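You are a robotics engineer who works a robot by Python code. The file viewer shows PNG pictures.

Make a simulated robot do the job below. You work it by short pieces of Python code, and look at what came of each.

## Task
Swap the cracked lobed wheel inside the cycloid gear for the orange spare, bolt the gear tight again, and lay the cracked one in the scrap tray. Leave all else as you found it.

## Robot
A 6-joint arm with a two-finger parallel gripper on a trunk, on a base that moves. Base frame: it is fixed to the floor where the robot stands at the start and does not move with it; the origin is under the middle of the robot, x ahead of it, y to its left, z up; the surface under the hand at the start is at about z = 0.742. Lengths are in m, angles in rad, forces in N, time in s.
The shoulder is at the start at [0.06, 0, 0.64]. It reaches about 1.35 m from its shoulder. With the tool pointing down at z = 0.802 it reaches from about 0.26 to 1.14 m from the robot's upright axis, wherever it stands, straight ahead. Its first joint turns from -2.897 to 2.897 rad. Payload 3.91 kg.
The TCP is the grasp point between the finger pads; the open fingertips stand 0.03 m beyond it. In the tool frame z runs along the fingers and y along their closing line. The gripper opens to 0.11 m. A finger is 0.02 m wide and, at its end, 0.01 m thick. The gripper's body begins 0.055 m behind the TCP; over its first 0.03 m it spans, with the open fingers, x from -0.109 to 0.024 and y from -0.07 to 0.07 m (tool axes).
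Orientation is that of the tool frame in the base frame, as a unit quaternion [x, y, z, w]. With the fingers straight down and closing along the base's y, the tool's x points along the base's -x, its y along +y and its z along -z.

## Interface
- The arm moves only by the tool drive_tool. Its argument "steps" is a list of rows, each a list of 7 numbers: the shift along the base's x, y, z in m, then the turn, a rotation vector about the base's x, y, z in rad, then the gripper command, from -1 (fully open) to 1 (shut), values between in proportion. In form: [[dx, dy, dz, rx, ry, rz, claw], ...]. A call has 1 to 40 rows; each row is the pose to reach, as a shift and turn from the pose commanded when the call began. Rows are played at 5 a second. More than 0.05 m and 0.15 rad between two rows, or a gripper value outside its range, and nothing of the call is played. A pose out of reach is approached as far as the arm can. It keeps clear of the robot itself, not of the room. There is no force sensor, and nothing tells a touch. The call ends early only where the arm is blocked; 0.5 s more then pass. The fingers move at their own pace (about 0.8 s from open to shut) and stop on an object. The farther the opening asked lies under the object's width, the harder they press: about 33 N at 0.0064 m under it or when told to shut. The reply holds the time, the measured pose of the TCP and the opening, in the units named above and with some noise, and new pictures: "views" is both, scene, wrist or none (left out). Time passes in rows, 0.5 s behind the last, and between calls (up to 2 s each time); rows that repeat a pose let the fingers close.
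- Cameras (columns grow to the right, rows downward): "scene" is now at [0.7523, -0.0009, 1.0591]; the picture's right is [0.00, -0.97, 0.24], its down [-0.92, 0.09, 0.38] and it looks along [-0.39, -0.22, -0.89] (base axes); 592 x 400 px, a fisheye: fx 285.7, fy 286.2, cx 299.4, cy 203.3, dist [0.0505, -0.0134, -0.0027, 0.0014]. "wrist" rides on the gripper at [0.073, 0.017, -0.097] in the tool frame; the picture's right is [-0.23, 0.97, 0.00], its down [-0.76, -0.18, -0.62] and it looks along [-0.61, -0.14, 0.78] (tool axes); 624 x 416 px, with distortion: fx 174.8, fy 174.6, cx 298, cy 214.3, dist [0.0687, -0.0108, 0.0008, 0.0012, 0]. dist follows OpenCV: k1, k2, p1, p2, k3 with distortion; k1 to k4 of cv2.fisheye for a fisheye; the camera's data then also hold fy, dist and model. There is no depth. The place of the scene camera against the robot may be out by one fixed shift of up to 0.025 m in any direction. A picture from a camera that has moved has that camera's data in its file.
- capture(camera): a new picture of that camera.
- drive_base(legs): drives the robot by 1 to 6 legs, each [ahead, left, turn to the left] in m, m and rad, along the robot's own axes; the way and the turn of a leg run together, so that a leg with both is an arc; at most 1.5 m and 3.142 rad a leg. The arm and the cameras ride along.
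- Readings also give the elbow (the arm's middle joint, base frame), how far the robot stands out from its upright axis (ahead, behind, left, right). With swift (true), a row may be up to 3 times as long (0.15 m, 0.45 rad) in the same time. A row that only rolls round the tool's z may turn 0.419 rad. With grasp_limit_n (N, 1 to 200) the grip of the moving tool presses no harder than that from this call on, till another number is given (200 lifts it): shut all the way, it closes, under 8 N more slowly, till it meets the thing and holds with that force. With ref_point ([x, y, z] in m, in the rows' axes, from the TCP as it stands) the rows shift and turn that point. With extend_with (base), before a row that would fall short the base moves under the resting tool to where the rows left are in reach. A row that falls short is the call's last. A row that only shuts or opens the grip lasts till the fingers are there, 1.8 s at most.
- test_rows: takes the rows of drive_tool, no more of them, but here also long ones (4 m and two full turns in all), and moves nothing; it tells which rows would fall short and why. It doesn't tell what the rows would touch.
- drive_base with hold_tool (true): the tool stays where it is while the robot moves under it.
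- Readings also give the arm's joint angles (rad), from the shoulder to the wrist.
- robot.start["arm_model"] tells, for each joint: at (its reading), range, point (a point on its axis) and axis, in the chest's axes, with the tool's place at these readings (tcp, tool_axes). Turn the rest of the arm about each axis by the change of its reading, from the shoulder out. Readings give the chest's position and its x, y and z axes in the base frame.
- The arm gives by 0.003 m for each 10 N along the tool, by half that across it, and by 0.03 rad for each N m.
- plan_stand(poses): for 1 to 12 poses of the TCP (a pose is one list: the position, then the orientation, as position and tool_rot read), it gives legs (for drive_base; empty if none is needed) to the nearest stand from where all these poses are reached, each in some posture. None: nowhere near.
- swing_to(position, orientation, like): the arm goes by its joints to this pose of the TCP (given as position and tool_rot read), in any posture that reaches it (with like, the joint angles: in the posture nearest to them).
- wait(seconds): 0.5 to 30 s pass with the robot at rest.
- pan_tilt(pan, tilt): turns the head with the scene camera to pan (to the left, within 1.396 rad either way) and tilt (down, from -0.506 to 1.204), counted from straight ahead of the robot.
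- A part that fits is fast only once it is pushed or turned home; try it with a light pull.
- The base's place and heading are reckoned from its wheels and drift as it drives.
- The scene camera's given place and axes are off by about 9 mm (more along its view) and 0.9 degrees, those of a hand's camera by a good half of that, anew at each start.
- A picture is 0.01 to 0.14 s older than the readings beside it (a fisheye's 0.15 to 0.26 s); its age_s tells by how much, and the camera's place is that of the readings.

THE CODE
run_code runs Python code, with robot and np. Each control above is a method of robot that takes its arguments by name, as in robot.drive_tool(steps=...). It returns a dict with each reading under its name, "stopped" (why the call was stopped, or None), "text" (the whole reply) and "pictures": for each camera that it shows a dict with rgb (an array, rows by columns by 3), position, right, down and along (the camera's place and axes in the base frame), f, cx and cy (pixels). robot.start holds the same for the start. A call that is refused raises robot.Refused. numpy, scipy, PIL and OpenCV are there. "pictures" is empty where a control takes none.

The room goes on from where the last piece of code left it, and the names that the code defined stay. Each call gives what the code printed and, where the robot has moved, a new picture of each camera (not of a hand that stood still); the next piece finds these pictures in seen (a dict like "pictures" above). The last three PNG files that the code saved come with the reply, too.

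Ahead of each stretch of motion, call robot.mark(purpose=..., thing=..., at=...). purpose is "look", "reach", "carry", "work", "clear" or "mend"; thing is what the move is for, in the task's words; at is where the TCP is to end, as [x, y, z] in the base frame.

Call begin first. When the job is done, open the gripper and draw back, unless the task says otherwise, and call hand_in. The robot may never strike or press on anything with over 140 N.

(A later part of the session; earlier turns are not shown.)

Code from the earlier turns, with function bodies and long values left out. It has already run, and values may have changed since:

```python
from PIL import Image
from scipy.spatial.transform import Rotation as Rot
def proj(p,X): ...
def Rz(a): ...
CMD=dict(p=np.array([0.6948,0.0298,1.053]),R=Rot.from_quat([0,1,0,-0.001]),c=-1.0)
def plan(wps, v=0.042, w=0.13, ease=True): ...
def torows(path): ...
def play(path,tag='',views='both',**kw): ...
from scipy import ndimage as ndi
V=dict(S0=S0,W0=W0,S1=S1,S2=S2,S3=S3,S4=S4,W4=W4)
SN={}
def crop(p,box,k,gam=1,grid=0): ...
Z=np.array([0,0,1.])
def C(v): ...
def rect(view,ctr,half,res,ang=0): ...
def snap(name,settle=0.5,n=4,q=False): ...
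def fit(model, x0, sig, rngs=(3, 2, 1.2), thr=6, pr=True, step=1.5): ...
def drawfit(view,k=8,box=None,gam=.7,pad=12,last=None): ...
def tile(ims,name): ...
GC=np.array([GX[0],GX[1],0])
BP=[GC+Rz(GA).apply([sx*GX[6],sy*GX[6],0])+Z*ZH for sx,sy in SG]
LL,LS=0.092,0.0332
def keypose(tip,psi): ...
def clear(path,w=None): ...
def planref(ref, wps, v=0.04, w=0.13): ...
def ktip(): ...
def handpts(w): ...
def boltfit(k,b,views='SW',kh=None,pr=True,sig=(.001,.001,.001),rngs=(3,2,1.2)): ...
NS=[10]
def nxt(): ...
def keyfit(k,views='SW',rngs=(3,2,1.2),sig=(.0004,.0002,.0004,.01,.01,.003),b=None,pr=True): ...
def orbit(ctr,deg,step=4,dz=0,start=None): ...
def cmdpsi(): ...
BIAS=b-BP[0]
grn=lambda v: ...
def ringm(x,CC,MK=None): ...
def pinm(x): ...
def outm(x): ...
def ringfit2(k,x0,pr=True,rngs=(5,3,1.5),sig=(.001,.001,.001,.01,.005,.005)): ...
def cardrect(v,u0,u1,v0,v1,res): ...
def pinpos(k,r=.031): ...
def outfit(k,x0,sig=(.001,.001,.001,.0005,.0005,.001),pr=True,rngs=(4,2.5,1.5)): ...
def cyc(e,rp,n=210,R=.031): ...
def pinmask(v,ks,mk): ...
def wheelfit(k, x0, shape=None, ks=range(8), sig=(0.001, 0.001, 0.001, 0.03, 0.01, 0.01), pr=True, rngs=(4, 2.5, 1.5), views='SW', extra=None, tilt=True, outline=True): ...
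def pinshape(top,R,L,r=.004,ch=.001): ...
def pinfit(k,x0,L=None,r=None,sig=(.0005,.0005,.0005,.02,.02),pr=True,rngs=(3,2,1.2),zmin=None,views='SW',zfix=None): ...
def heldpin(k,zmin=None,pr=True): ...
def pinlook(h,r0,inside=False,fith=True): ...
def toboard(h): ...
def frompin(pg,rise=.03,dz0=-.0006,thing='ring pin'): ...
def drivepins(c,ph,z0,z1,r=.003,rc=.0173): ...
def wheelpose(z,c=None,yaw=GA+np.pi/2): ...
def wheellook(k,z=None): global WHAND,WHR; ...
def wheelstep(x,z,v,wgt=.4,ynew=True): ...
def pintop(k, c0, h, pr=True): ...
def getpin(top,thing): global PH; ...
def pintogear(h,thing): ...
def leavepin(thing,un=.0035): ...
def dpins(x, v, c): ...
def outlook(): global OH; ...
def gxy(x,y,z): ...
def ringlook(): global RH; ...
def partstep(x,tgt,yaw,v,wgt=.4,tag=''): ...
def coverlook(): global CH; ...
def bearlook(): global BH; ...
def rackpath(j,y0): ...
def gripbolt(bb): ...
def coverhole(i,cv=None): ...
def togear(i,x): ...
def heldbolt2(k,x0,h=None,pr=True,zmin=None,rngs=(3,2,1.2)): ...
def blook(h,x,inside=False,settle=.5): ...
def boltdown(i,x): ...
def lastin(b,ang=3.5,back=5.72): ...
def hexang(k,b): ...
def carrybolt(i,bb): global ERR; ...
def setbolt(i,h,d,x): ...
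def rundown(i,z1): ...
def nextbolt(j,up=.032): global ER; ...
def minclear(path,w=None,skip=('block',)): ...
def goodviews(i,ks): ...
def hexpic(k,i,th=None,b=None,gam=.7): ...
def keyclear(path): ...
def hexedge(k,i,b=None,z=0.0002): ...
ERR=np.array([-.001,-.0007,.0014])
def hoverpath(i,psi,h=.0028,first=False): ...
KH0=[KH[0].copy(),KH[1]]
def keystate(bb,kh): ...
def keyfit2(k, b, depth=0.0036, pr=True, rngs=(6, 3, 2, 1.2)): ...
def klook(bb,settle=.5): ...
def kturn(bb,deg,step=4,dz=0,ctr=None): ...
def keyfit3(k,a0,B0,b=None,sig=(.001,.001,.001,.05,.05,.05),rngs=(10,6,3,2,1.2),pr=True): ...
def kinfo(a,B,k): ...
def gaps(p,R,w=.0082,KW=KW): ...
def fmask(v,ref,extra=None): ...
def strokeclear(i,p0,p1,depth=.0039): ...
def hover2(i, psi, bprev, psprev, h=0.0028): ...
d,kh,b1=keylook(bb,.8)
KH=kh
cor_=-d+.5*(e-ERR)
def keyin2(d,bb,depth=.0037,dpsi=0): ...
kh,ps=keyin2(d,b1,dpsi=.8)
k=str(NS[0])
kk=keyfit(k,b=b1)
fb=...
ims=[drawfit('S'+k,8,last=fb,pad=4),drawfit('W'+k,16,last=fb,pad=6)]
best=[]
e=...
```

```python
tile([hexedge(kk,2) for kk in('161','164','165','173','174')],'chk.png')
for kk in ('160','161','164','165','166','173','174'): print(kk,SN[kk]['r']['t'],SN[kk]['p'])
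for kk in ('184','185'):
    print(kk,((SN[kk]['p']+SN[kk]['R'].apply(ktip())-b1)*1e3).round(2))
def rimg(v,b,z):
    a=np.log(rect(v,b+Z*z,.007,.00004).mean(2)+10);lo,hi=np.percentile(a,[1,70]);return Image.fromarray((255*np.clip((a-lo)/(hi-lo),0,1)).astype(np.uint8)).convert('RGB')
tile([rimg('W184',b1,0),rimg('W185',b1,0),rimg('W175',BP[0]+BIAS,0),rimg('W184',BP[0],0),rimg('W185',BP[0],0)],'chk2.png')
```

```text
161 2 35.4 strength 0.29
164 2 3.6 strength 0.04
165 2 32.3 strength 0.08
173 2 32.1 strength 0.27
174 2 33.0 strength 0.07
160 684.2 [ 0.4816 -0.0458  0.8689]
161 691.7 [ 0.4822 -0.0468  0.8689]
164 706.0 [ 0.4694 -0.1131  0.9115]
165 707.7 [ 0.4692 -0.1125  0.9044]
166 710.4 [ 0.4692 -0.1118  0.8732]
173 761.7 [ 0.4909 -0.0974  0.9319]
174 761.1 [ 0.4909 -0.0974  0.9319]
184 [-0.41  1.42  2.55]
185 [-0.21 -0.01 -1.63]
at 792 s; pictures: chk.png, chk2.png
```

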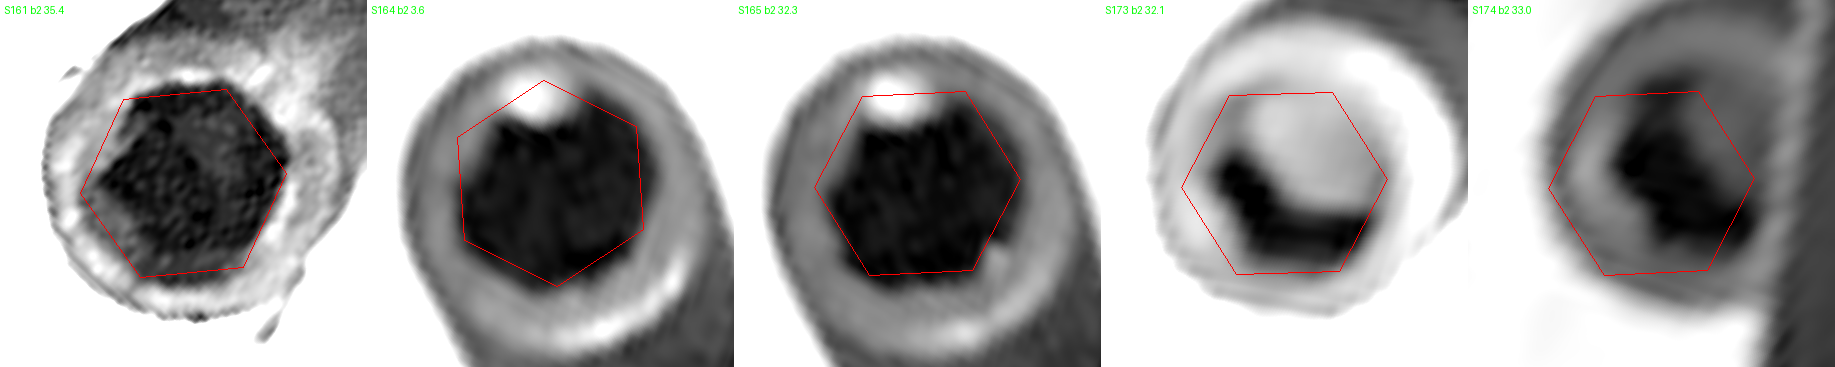

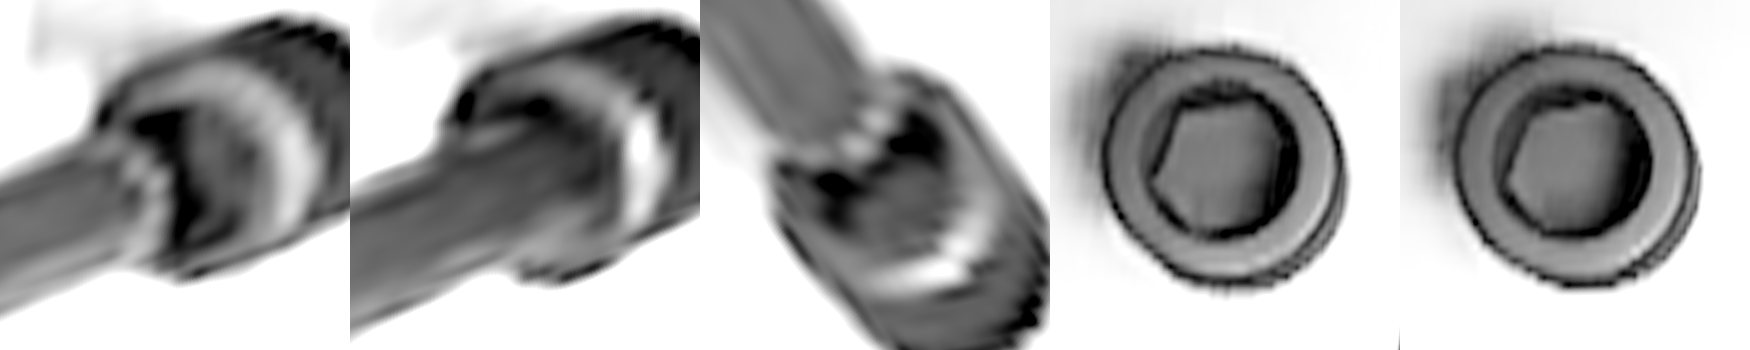

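```python
ctr=CMD['p']+CMD['R'].apply(ktip());pa=orbit(ctr,4.5,1.5);pa+=orbit(ctr,-2.5,2.5,start=pa[-1]);clear(pa,.005)
robot.mark(purpose='work',thing='hex key into the bolt',at=list(pa[-1][0]));play(pa,'rock',views=None);kh,ps=klook(b1)
k=str(NS[0]);print('rigid',((SN[k]['p']+SN[k]['R'].apply(ktip())-b1)*1e3).round(2))
```

```text
{('fingers', 'gear'): 20, ('fingers', 'hub'): 17, ('fingers', 'b1'): 23, ('body', 'gear'): 16, ('body', 'b0'): 24}
225 rock t 793.3 pos [0.5344, -0.0316, 0.8852] rot [-0.265, 0.818, 0.487, -0.155] w 0.0044 stopped None
   err [-0.0023 -0.001   0.002 ] [ 0.0053 -0.0021 -0.0009] q [0.297, 0.106, 0.0, 2.0, 0.607, 1.934, -0.984]
186 t 793.8 true [ 0.5353 -0.0304  0.8848] err mm [-1.44  0.27  1.67] mrad [ 5.2  0.6 -2.9] w 0.0044 [0.298, 0.106, 0.0, 2.0, 0.607, 1.934, -0.983]
  key2 [-0.34  0.05 -0.2  -1.57 -9.23 -9.86] [51, 0, 0, 0, 61, 24, 10, 19] tip-bolt [-0.34  0.05 -3.44]
  >> cmd psi 35.6 key psi 35.2 lag -0.4 | tcp lag tang 1.04 rad 0.20 z 0.27 mm | yaw lag -2.9 mrad | grip pt [ 1.16 -0.07 21.68] tilt tang -7 rad -0 mrad
rigid [-0.64  0.37 -3.24]
at 794 s; pictures: scene, wrist, k186.png
```

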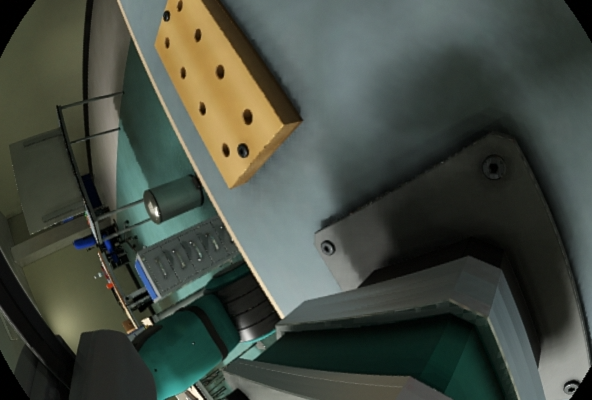

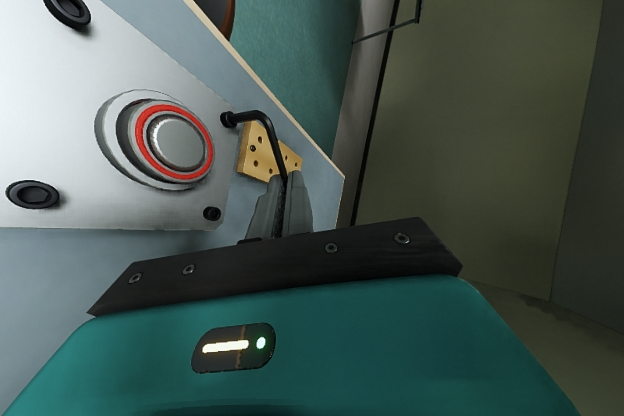

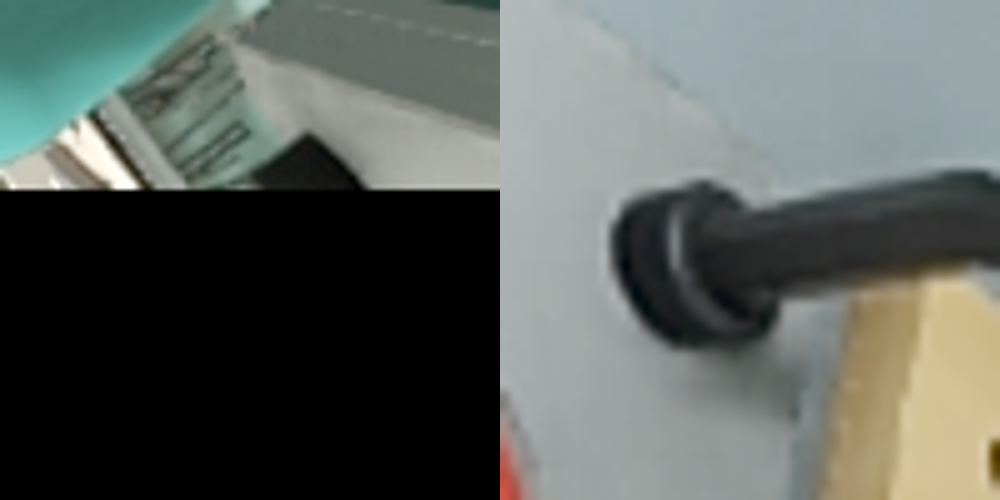

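```python
ctr=CMD['p']+CMD['R'].apply(ktip());print((ctr+ERR-b1)*1e3)
kh,ps=kturn(b1,-52,step=6,dz=-.0002)
k=str(NS[0]);print('rot in hand',(kh[1]*KH[1].inv()).as_rotvec()*1e3)
tile([drawfit('S'+k,3,box=(0,150,300,400),last=klook.kf),drawfit('W'+k,6,last=klook.kf)],'chk.png')
```

```text
[-0.1339 -0.9844 -3.4641]
{('fingers', 'gear'): 19, ('fingers', 'hub'): 0, ('fingers', 'pins'): 27, ('fingers', 'b1'): 14, ('body', 'gear'): 11, ('body', 'hub'): 19, ('body', 'pins'): 21, ('body', 'b0'): 7, ('head', 'gear'): 29}
226 turn t 796.1 pos [0.5278, -0.0759, 0.884] rot [0.117, 0.852, 0.505, 0.074] w 0.0045 stopped None
   err [-0.0001  0.0035  0.001 ] [-0.0006 -0.0084  0.0052] q [0.541, -0.086, 0.0, 2.215, 1.019, 1.508, -0.618]
187 t 796.6 true [ 0.5278 -0.0774  0.8839] err mm [-0.1   2.03  0.93] mrad [ 0.8 -7.1 -0.1] w 0.0044 [0.543, -0.087, 0.0, 2.217, 1.019, 1.504, -0.616]
  key2 [ 0.15  0.08  0.28 17.57 -2.08 19.32] [27, 0, 0, 0, 60, 23, 10, 19] tip-bolt [ 0.15  0.08 -4.15]
  >> cmd psi -16.4 key psi -13.4 lag 3.0 | tcp lag tang 2.86 rad 0.25 z -0.47 mm | yaw lag -0.1 mrad | grip pt [ 1.24  0.04 22.29] tilt tang 18 rad -0 mrad
rot in hand [ -8.8473  50.9637 -15.7313]
at 797 s; pictures: scene, wrist, k187.png, chk.png
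```

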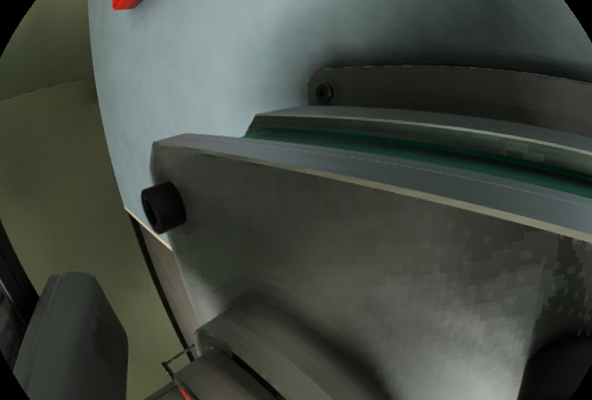

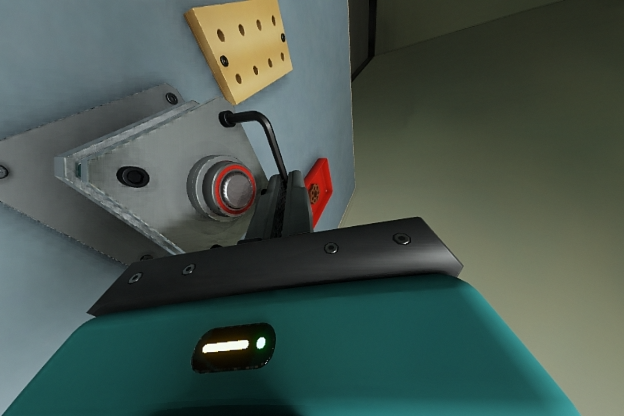

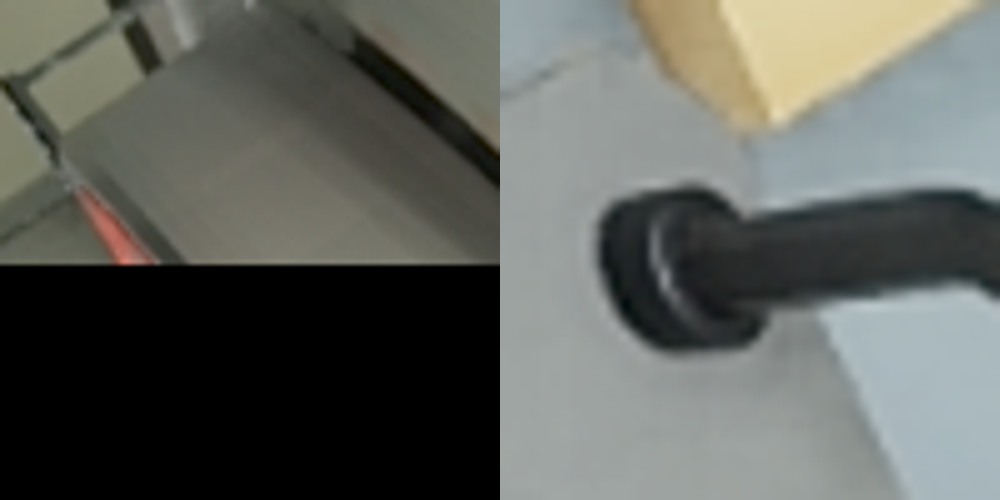

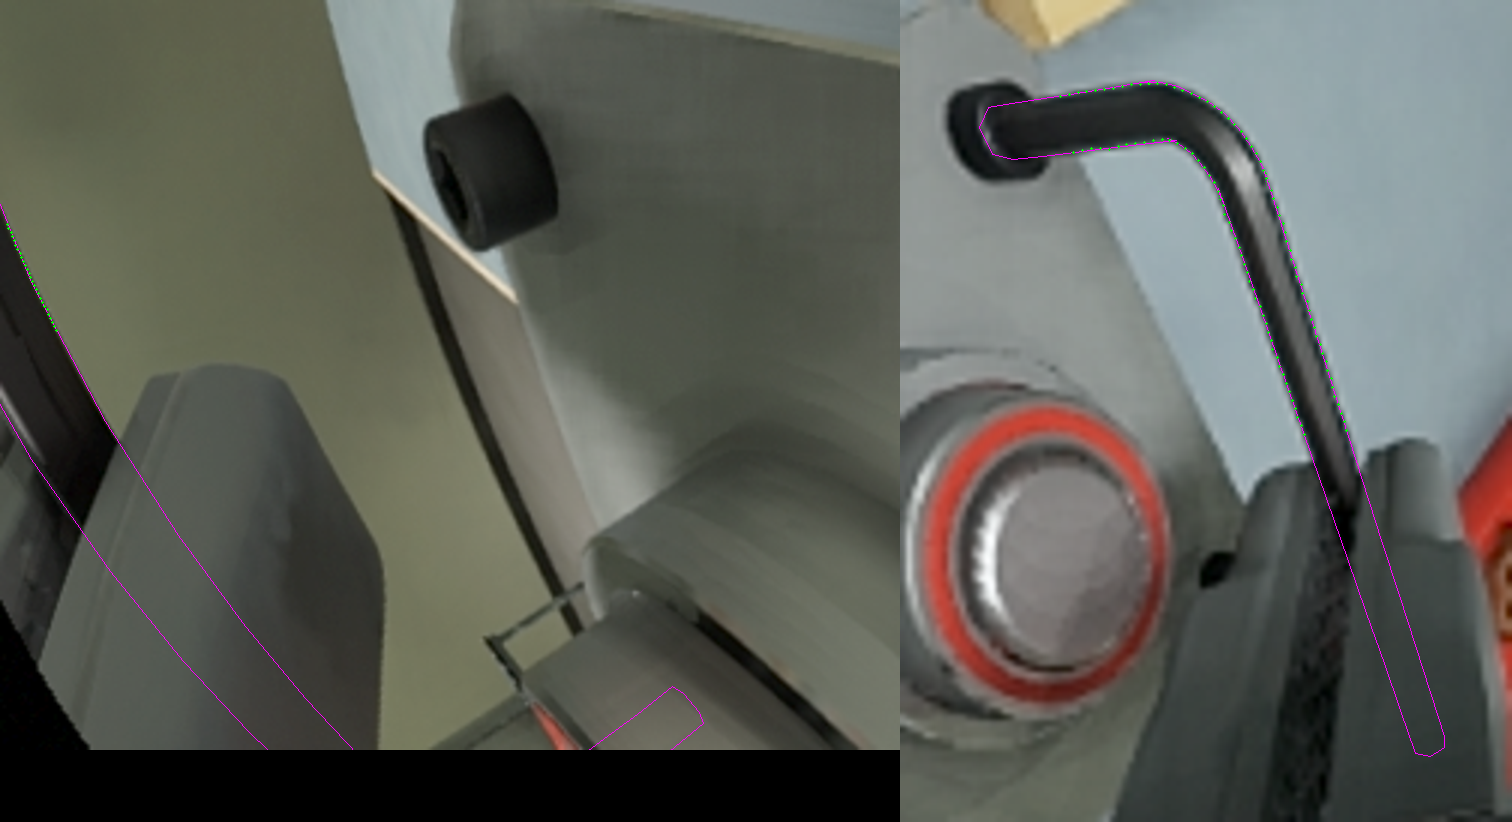

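```python
p,R=SN[k]['p'],SN[k]['R'];P=p+R.apply(handpts(.0044)['fingers']);print('lowest finger z',P[:,2].min())
kh,ps=kturn(b1,-22,step=5.5,dz=.0005,ctr=b1-ERR)
k=str(NS[0]);print('rot in hand',(kh[1]*KH[1].inv()).as_rotvec()*1e3)
tile([drawfit('S'+k,3,box=(0,150,300,400),last=klook.kf),drawfit('W'+k,6,last=klook.kf)],'chk.png')
```

```text
lowest finger z 0.8587627502591011
{('fingers', 'gear'): 19, ('fingers', 'hub'): 0, ('fingers', 'pins'): 27, ('fingers', 'b0'): 25, ('fingers', 'b1'): 15, ('body', 'gear'): 26}
227 turn t 798.0 pos [0.5129, -0.0913, 0.8849] rot [0.276, 0.813, 0.482, 0.173] w 0.0045 stopped None
   err [0.0012 0.0026 0.0014] [-0.0048 -0.016   0.0032] q [0.602, -0.213, 0.0, 2.334, 1.171, 1.267, -0.489]
188 t 798.5 true [ 0.5134 -0.0914  0.884 ] err mm [1.78 2.53 0.57] mrad [ -2.6 -14.3   3.7] w 0.0045 [0.602, -0.213, 0.0, 2.334, 1.169, 1.267, -0.487]
  key2 [-0.63 -0.54  1.13 27.47 -2.63 45.08] [32, 3, 0, 0, 62, 23, 11, 20] tip-bolt [-0.63 -0.54 -3.4 ]
  >> cmd psi -38.4 key psi -32.4 lag 6.0 | tcp lag tang 4.22 rad 0.62 z -0.83 mm | yaw lag 3.7 mrad | grip pt [ 1.4   0.12 22.49] tilt tang 24 rad 0 mrad
rot in hand [-11.4146 102.5188 -23.6161]
at 798 s; pictures: scene, wrist, k188.png, chk.png
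```

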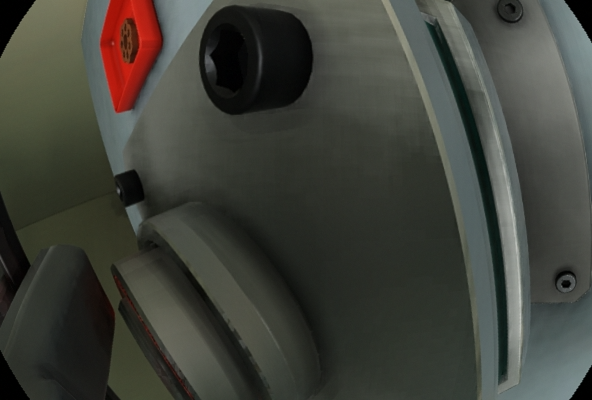

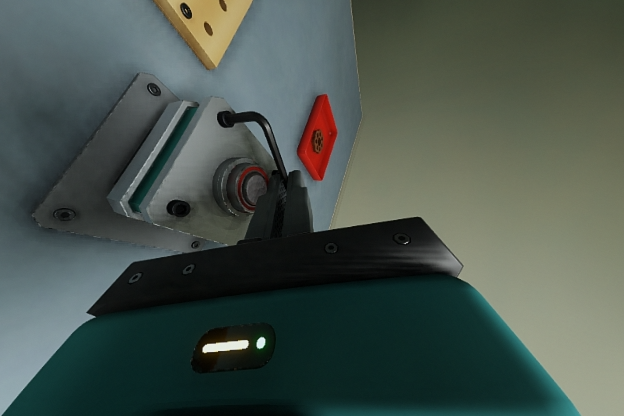

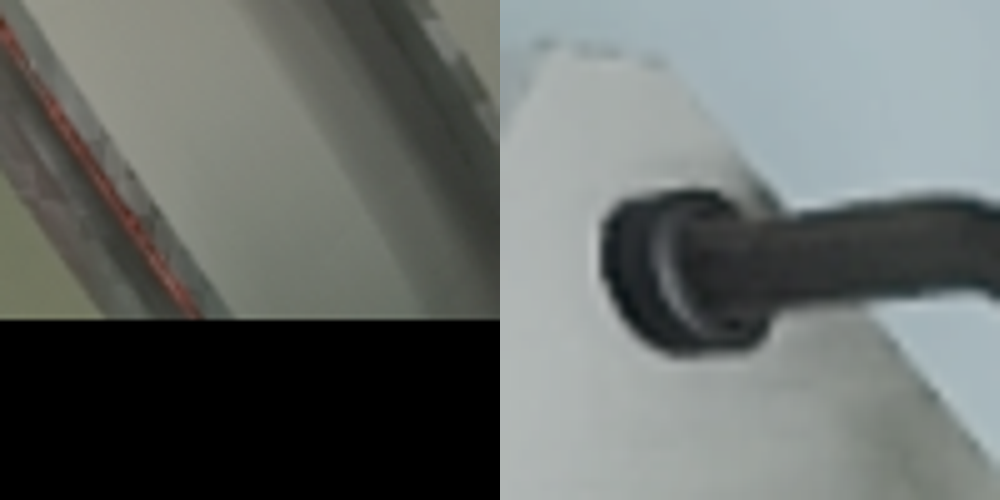

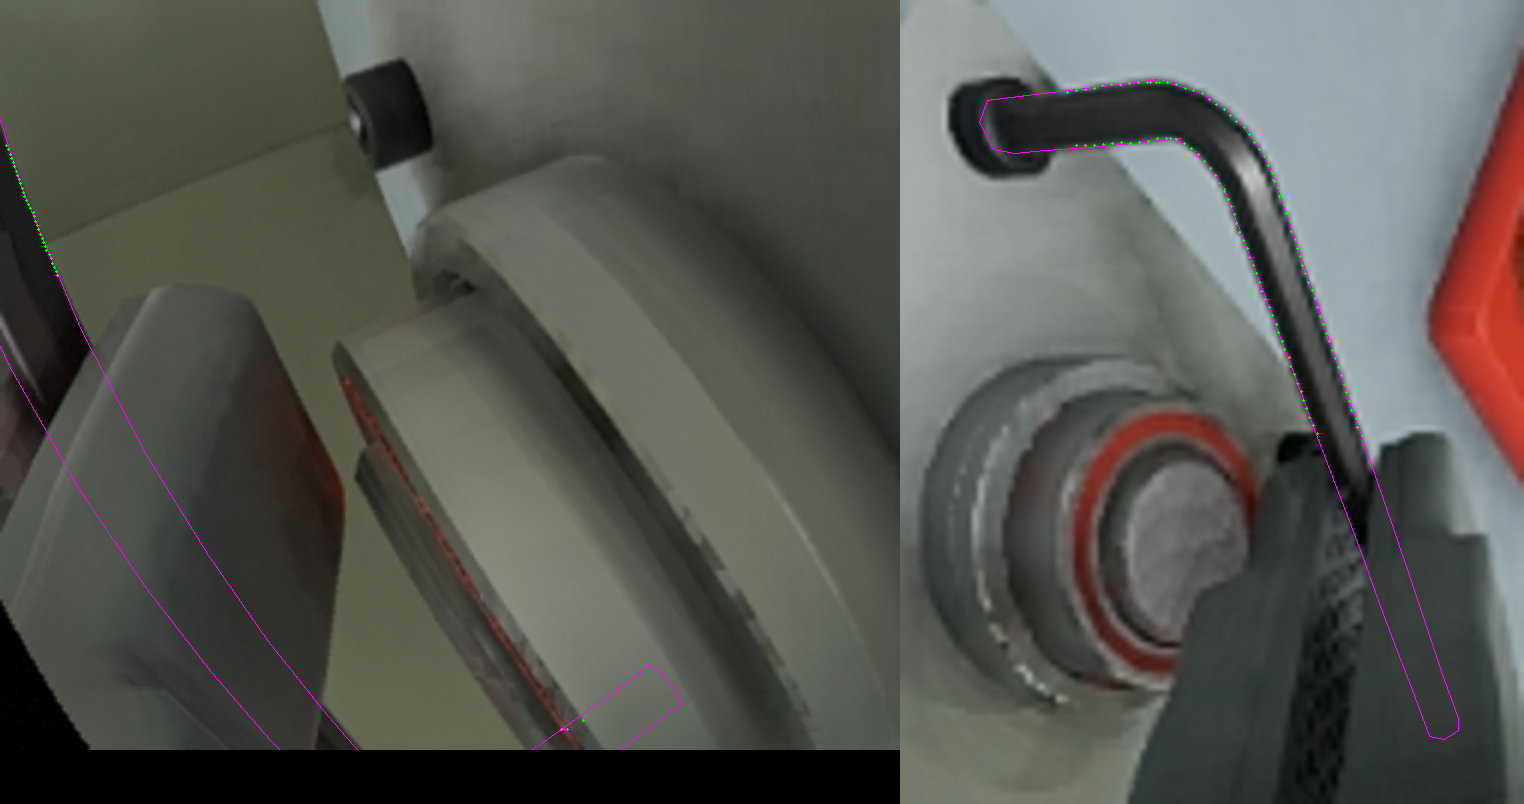

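```python
def hubgap(path,w=.0044):
    P=np.vstack([handpts(w)['fingers'],np.c_[np.linspace(-.012,.012,13),np.full(13,-w/2-.019),np.full(13,.012)]]);o=9
    for p,R,c in path:
        X=p+R.apply(P);r=np.hypot(X[:,0]-GC[0],X[:,1]-GC[1])
        for r0,z0 in((.0175,.8566),(.0112,.8582)):
            q=np.c_[r-r0,X[:,2]-z0];o=min(o,(np.linalg.norm(np.maximum(q,0),axis=1)+np.minimum(q.max(1),0)).min())
    return round(o*1e3,1)
print('now',hubgap([(SN[k]['p'],SN[k]['R'],1)]))
def relaxKH(kh,Rk):
    g=kh[0]+kh[1].apply([.053,0,0]);g[1]=0;return [g-Rk.apply([.053,0,0]),Rk]
KHpre=KH;KH=relaxKH(kh,Rot.from_rotvec([0,.02,0])*KHpre[1]);print(KH[0]*1e3)
def hover3(i,psi,bprev,psprev,depth=.0036,h=.0028):
    bb=BP[i]+BIAS;p1,R1=keypose(bb,np.radians(psi));cur=bprev-Z*depth-ERR
    p0,R0_=keypose(cur,np.radians(psprev))
    pa=plan([(p0,R0_,None,.003,.05)])+[(p0,R0_,CMD['c'])]
    sv=dict(CMD);CMD['p'],CMD['R']=p0,R0_
    wp=[(np.r_[cur[:2],bb[2]+.004],None,None,.0035),(np.r_[cur[:2],bb[2]+.023],None,None,.012),(bb-ERR+Z*.025,R1,None,.025,.125),(bb-ERR+Z*.009,None,None,.013),(bb-ERR+Z*h,None,None,.004)]
    try: pa+=planref(ktip(),wp)
    finally: CMD.update(sv)
    clear(pa,.005);keyclear(pa[7:-3]);print('hubgap',[hubgap([(p+ERR,R,c)]) for p,R,c in pa]);return pa,bb
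pa,bb=hover3(3,-3,b1,-30.5);print(len(pa),robot.test_rows(steps=torows(pa))['text'][:200]);print(np.round(torows(pa[:6]),4))
for i,p0,p1 in((3,-3,-75),(1,-28,-92),(0,-22,-50)):
    print(i,[hubgap([keypose(BP[i]+BIAS-Z*.0037,np.radians(a))+(1,)]) for a in np.linspace(p0,p1,8)])
tile([hexedge(kk,3) for kk in('169','170','173','174')],'chk.png')
tile([rimg('W'+kk,BP[3],0) for kk in('177','178','179','181','182')],'chk2.png')
```

```text
now 1.3
[53.3967  0.0105 21.7507]
{('fingers', 'gear'): 19, ('fingers', 'hub'): 0, ('fingers', 'pins'): 27, ('fingers', 'b0'): 21, ('fingers', 'b1'): 21, ('body', 'gear'): 25, ('body', 'b3'): 30}
key {'gear': 19, 'hub': 12, 'pins': 27, 'b2': 14, 'b3': 16}
hubgap [np.float64(2.3), np.float64(2.3), np.float64(2.3), np.float64(2.3), np.float64(5.2), np.float64(8.2), np.float64(11.1), np.float64(20.6), np.float64(30.1), np.float64(29.4), np.float64(29.6), np.float64(30.7), np.float64(33.7), np.float64(26.4), np.float64(19.6), np.float64(17.2), np.float64(15.2)]
17 every row is in reach
[[ 0.0022  0.0017  0.     -0.0032 -0.0011  0.0402  1.    ]
 [ 0.0043  0.0033  0.     -0.0064 -0.0022  0.0804  1.    ]
 [ 0.0065  0.005   0.0001 -0.0096 -0.0033  0.1207  1.    ]
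 [ 0.0065  0.005   0.0001 -0.0096 -0.0033  0.1207  1.    ]
 [ 0.0065  0.005   0.003  -0.0096 -0.0033  0.1207  1.    ]
 [ 0.0065  0.005   0.006  -0.0096 -0.0033  0.1207  1.    ]]
3 [np.float64(12.0), np.float64(18.7), np.float64(25.3), np.float64(31.9), np.float64(38.2), np.float64(44.2), np.float64(50.0), np.float64(55.3)]
1 [np.float64(46.9), np.float64(40.7), np.float64(34.3), np.float64(27.8), np.float64(21.5), np.float64(15.6), np.float64(10.4), np.float64(6.1)]
0 [np.float64(69.3), np.float64(70.3), np.float64(71.1), np.float64(71.9), np.float64(72.5), np.float64(73.0), np.float64(73.3), np.float64(73.5)]
169 3 52.3 strength 0.15
170 3 60.0 strength 0.26
173 3 52.6 strength 0.74
174 3 57.1 strength 0.18
at 798 s; pictures: scene, wrist, chk.png, chk2.png
```

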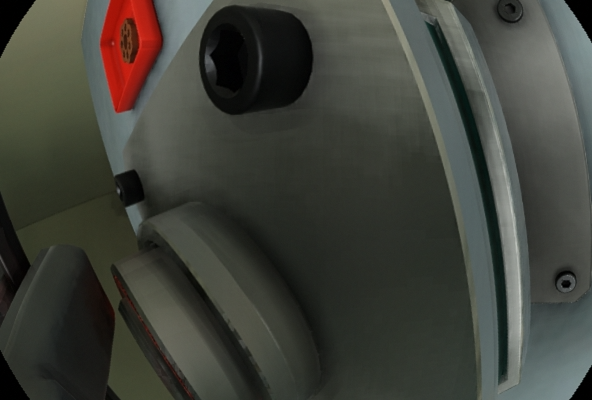

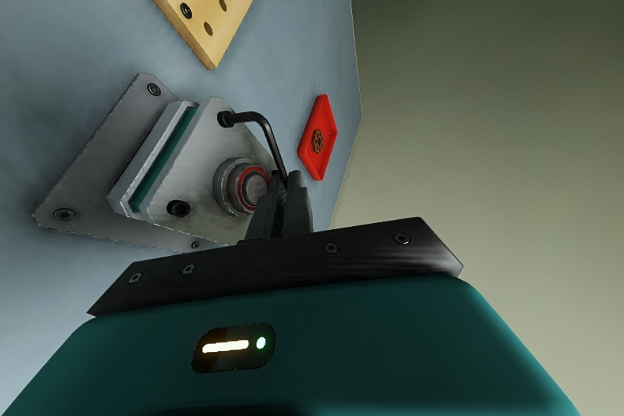

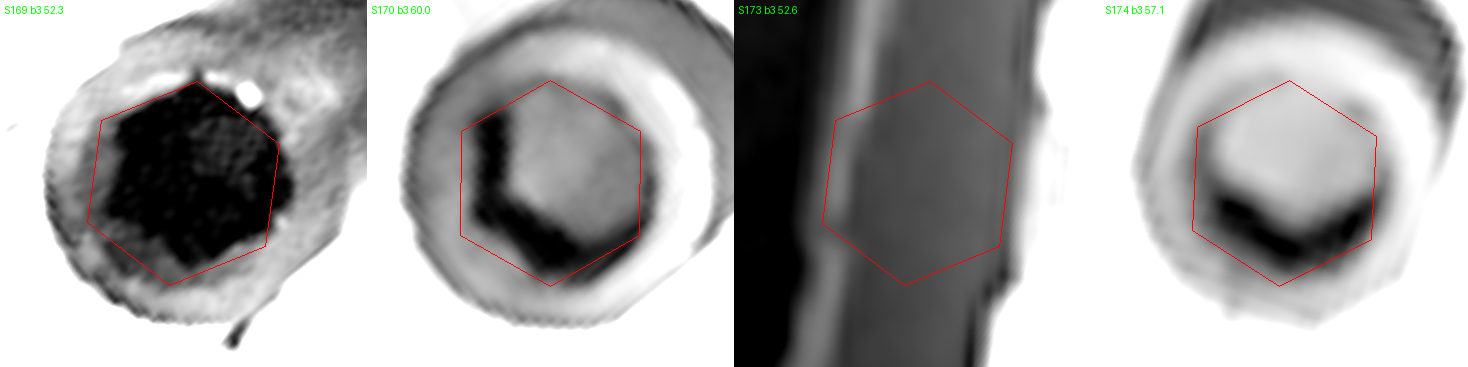

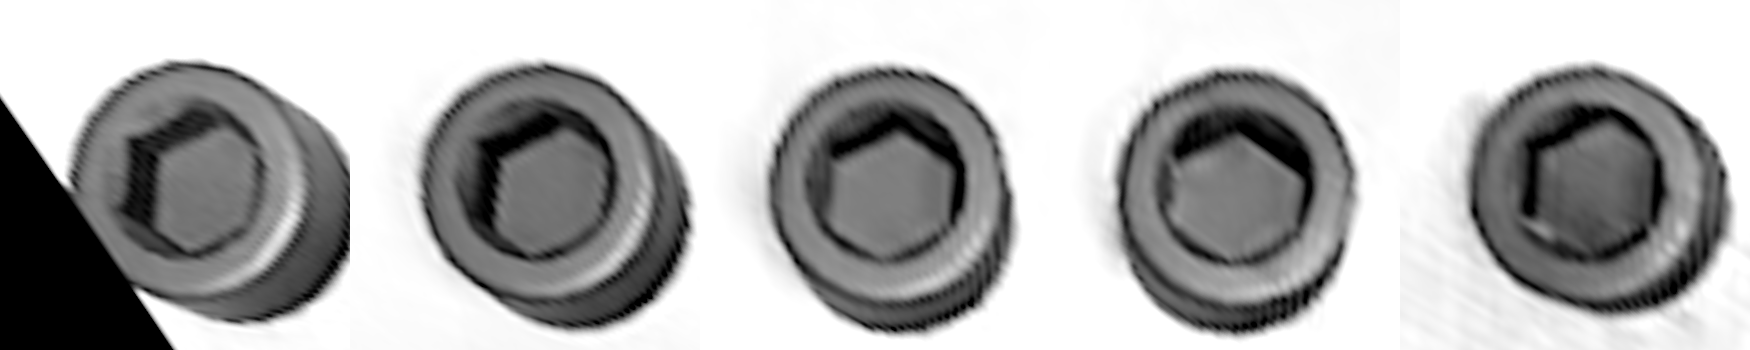

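```python
def hexw(v,i):
    a=np.log(rect(v,BP[i]-Z*.002,.0055,.00003).mean(2)+10);n=a.shape[0];g=-(np.arange(n)-(n-1)/2)*.00003;X,Y=np.meshgrid(g,g,indexing='ij');rr=np.hypot(X,Y)
    s=ndi.gaussian_filter(a,4);gx=-np.gradient(s,axis=0);gy=-np.gradient(s,axis=1);m=np.hypot(gx,gy);ph=np.arctan2(gy,gx)
    w=m**2*(rr<.003);c=(w*np.exp(6j*ph)).sum()/w.sum();th=(np.degrees(np.angle(c))/6+30)%60;print(v,i,'%.1f'%th,'strength %.2f'%abs(c))
for kk in('178','179','180','181','182','183'): hexw('W'+kk,3)
for kk in('184','185','186'): hexw('W'+kk,1);hexw('W'+kk,0)
tile([rimg('W'+kk,BP[1],0) for kk in('184','185','186')],'chk2.png')
pa,bb=hover3(3,-3.3,b1,-30.5)
robot.mark(purpose='carry',thing='hex key to the next bolt',at=list(pa[-1][0]))
play(pa,'to b3',views=None);k=nxt();snap(k,.8);p,R=SN[k]['p'],SN[k]['R']
def hoverlook(k,bb):
    p,R=SN[k]['p'],SN[k]['R']
    a,B=keyfit3(k,p+R.apply(KH[0]),R*KH[1],bb,rngs=(8,5,3,2,1.2),sig=(.0005,.0005,.0005,.01,.01,.01));f1=fit.last
    kh=[R.inv().apply(a-p),R.inv()*B];b=boltfit(k,bb,kh=kh);f2=fit.last;d=a+B.apply([0,0,LS])-b;ex=B.apply([1,0,0])
    print('tip-bolt',(d*1e3).round(2),'psi %.1f'%np.degrees(np.arctan2(ex[1],ex[0])),'axis',B.apply(Z),'grip',((kh[0]+kh[1].apply([.053,0,0]))*1e3).round(2),'rot in hand',((kh[1]*KH0[1].inv()).as_rotvec()*1e3).round(1))
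    f=(f1[0]+f2[0],f1[1]+f2[1]);tile([drawfit('S'+k,3,box=(0,150,300,400),last=f),drawfit('W'+k,6,last=f)],'chk.png');return d,kh,b
d,kh,b1=hoverlook(k,bb)
```

```text
W178 3 55.8 strength 0.52
W179 3 55.3 strength 0.58
W180 3 52.0 strength 0.40
W181 3 55.6 strength 0.52
W182 3 56.0 strength 0.51
W183 3 55.6 strength 0.66
W184 1 34.1 strength 0.34
W184 0 40.6 strength 0.26
W185 1 43.4 strength 0.21
W185 0 39.5 strength 0.19
W186 1 30.9 strength 0.23
W186 0 39.8 strength 0.28
{('fingers', 'gear'): 19, ('fingers', 'hub'): 0, ('fingers', 'pins'): 27, ('fingers', 'b0'): 21, ('fingers', 'b1'): 21, ('body', 'gear'): 25, ('body', 'b3'): 30}
key {'gear': 19, 'hub': 12, 'pins': 27, 'b2': 14, 'b3': 16}
hubgap [np.float64(2.3), np.float64(2.3), np.float64(2.3), np.float64(2.3), np.float64(5.2), np.float64(8.2), np.float64(11.1), np.float64(20.6), np.float64(30.1), np.float64(29.4), np.float64(29.6), np.float64(30.8), np.float64(33.8), np.float64(26.5), np.float64(19.7), np.float64(17.4), np.float64(15.3)]
228 to b3 t 802.4 pos [0.5207, -0.1344, 0.891] rot [0.029, 0.862, 0.506, 0.022] w 0.0043 stopped None
   err [-0.0015 -0.0002  0.0012] [-0.0016 -0.0006 -0.0009] q [0.613, 0.003, 0.0, 2.103, 0.862, 1.702, -0.742]
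189 t 803.2 true [ 0.5217 -0.1342  0.8911] err mm [-0.5   0.06  1.35] mrad [-0.2 -2.7 -1.9] w 0.0043 [0.613, 0.003, 0.0, 2.103, 0.862, 1.702, -0.742]
  key3 [-0.29 -0.48  0.52  1.27 11.71 12.67] [39, 27, 0, 0, 60, 34, 10, 19] tip [ 0.4698 -0.1118  0.8473] sd [0.03 0.04 0.03 3.05 0.83 3.31]
bolt shift [ 0.49  0.28 -0.02] sd [0.05 0.04 0.03] [89, 38]
tip-bolt [-0.12  0.09  3.14] psi -2.7 axis [-0.009  0.001 -1.   ] grip [ 0.28 -0.01 22.78] rot in hand [ 9.5 27.2 -1.1]
at 803 s; pictures: scene, wrist, chk2.png, chk.png
```

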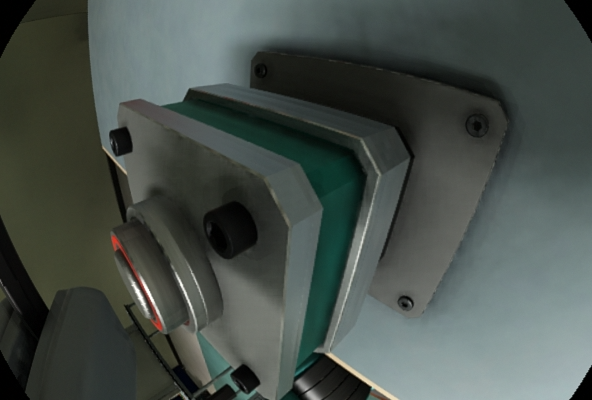

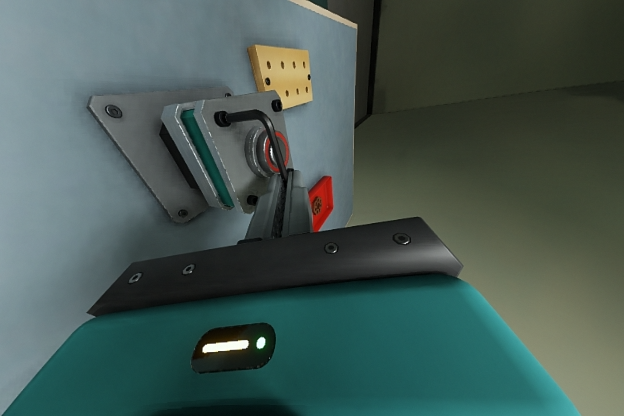

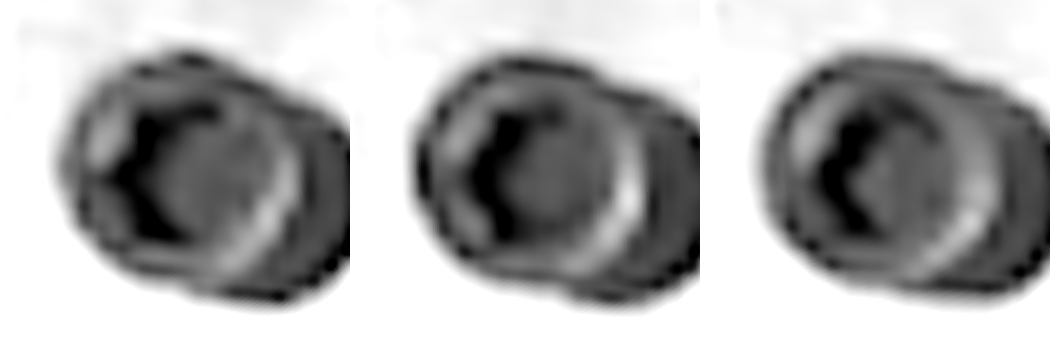

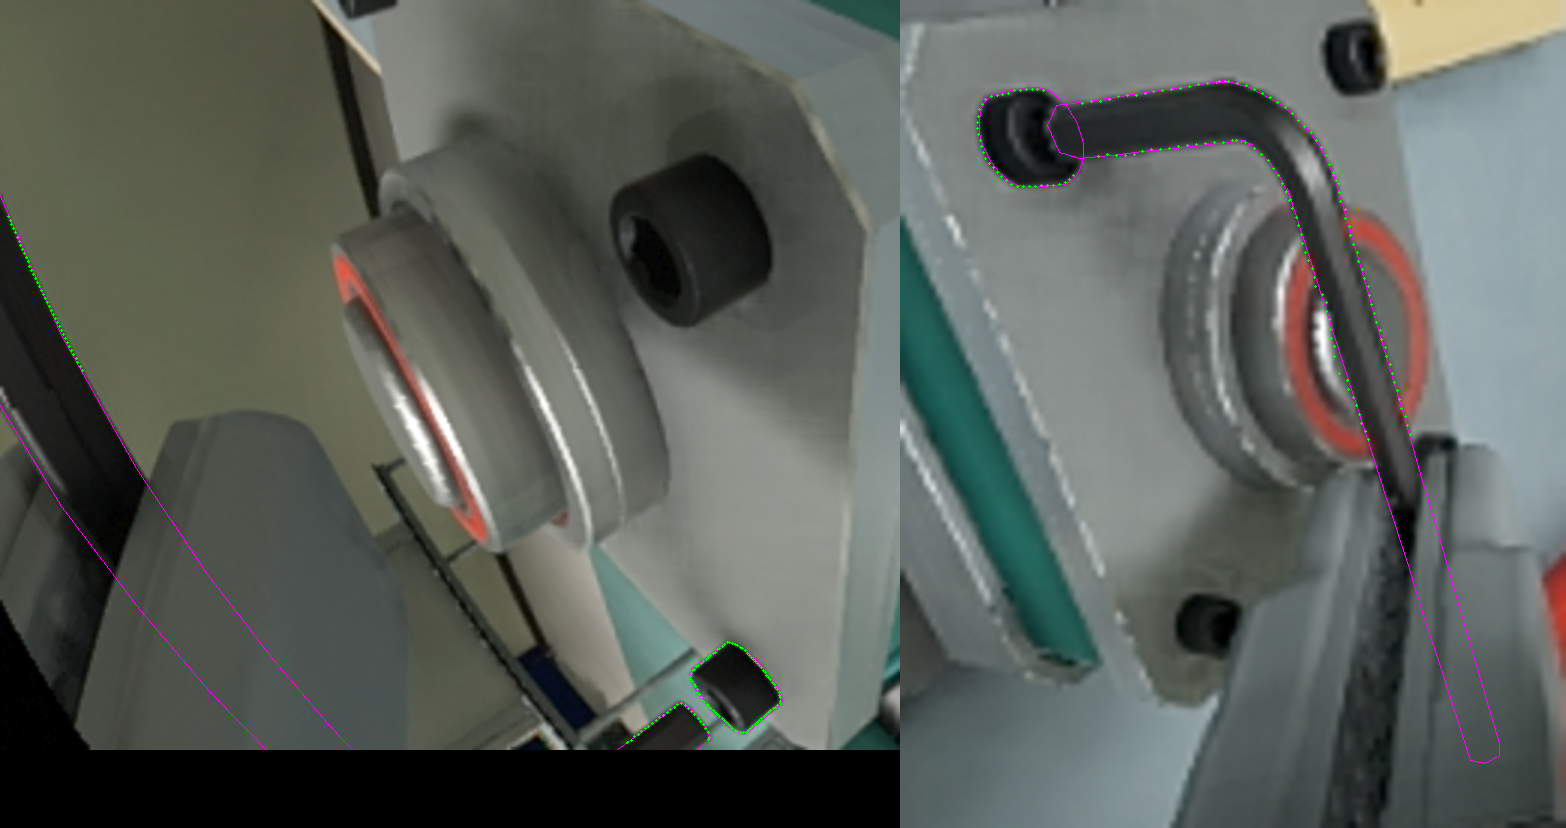

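```python
KH=kh;kh,ps=keyin2(d,b1,dpsi=-1.4)
k=str(NS[0]);print('rigid',((SN[k]['p']+SN[k]['R'].apply(ktip())-b1)*1e3).round(2))
```

```text
229 insert t 805.2 pos [0.5203, -0.1349, 0.8836] rot [0.039, 0.861, 0.506, 0.03] w 0.0042 stopped None
   err [-0.0017  0.0003  0.0007] [-0.0006 -0.0043 -0.0019] q [0.618, 0.003, 0.0, 2.117, 0.873, 1.682, -0.742]
190 t 805.7 true [ 0.5209 -0.1347  0.8847] err mm [-1.09  0.49  1.77] mrad [-0.4 -3.7 -1.9] w 0.0042 [0.618, 0.002, 0.0, 2.117, 0.873, 1.681, -0.742]
  key2 [ -0.13  -0.04  -0.5  -29.04   2.17 -14.4 ] [37, 6, 0, 0, 60, 24, 10, 19] tip-bolt [-0.13 -0.04 -3.85]
  >> cmd psi -4.0 key psi -4.1 lag -0.1 | tcp lag tang 1.18 rad -0.18 z 0.37 mm | yaw lag -1.9 mrad | grip pt [ 1.32 -0.02 22.95] tilt tang -29 rad -0 mrad
rigid [-0.3   0.8  -3.35]
at 806 s; pictures: scene, wrist, k190.png
```

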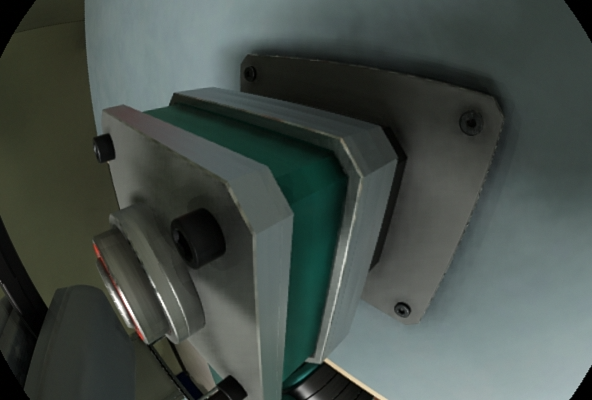

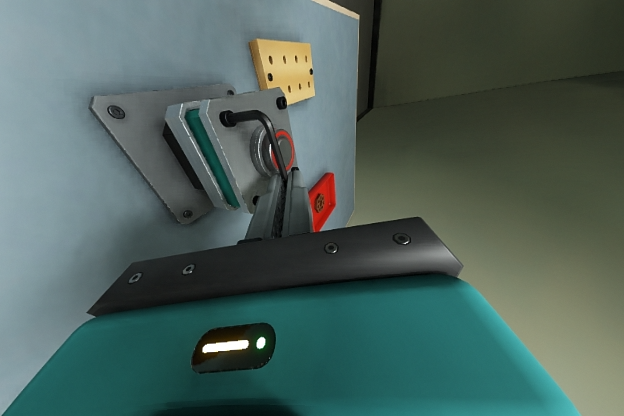

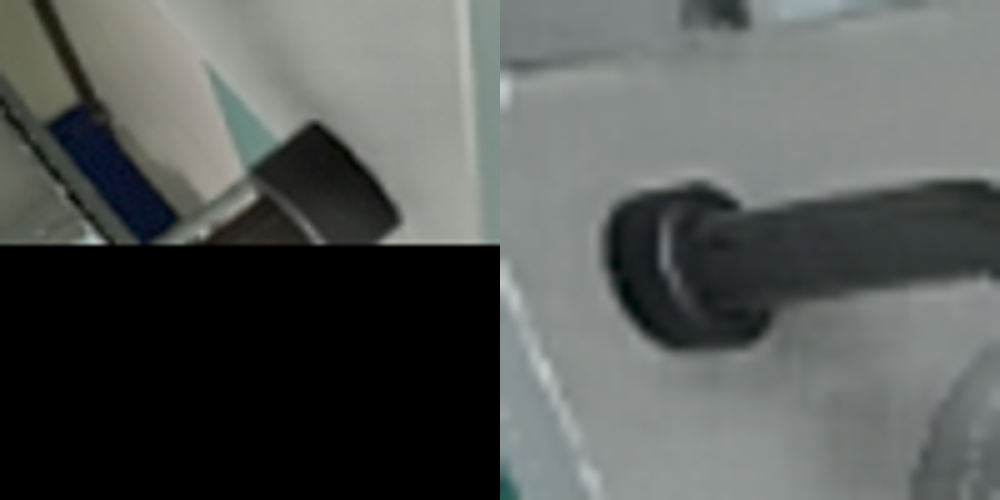

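```python
def kstroke(bb,deg,lead0,lead1,step=6,dz=0,ctr=None):
    ps0=np.radians(cmdpsi());tq=lambda a:np.array([np.sin(a),-np.cos(a),0])
    p0=CMD['p']-tq(ps0)*lead0;ctr=p0+CMD['R'].apply(ktip()) if ctr is None else ctr
    pa=orbit(ctr,deg,step,dz=dz,start=(p0,CMD['R'],CMD['c']));n=len(pa)
    pa=[(p+tq(ps0+np.radians(deg)*(i+1)/n)*(lead0+(lead1-lead0)*(i+1)/n),R,c) for i,(p,R,c) in enumerate(pa)]
    clear(pa,.005);print('hubgap',hubgap([(p+ERR,R,c) for p,R,c in pa]),robot.test_rows(steps=torows(pa))['text'][:60])
    robot.mark(purpose='work',thing='tighten the bolt with the hex key',at=list(pa[-1][0]))
    play(pa,'stroke',views=None);kh,ps=klook(bb);print('rot in hand',((kh[1]*KH[1].inv()).as_rotvec()*1e3).round(1))
    k=str(NS[0]);tile([drawfit('S'+k,3,box=(0,150,300,400),last=klook.kf),drawfit('W'+k,6,last=klook.kf)],'chk.png');return kh,ps
ctr=CMD['p']+CMD['R'].apply(ktip());print((ctr+ERR-b1)*1e3)
kh,ps=kstroke(b1,-64,0,.003)
```

```text
[-0.4103 -0.4715 -3.5278]
{('fingers', 'gear'): 19, ('fingers', 'hub'): 8, ('fingers', 'pins'): 27, ('fingers', 'b0'): 14}
hubgap 16.7 every row is in reach
230 stroke t 808.4 pos [0.4711, -0.1671, 0.8844] rot [0.487, 0.709, 0.414, 0.297] w 0.0042 stopped None
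   err [0.002  0.0023 0.0015] [-0.0073 -0.0092 -0.0015] q [0.761, -0.365, 0.0, 2.445, 1.292, 0.958, -0.321]
191 t 808.9 true [ 0.4719 -0.1681  0.8845] err mm [2.82 1.36 1.63] mrad [ -4.6 -10.2  -3. ] w 0.0042 [0.761, -0.365, 0.0, 2.445, 1.292, 0.956, -0.319]
  key2 [-0.39 -0.18  0.07 11.43 -6.49 29.46] [53, 69, 0, 0, 60, 23, 10, 19] tip-bolt [-0.39 -0.18 -3.5 ]
  >> cmd psi -68.0 key psi -65.4 lag 2.6 | tcp lag tang 4.33 rad -0.28 z 0.23 mm | yaw lag -3.0 mrad | grip pt [ 1.41  0.23 23.48] tilt tang 11 rad -0 mrad
rot in hand [ -2.7  44.2 -19.2]
at 809 s; pictures: scene, wrist, k191.png, chk.png
```

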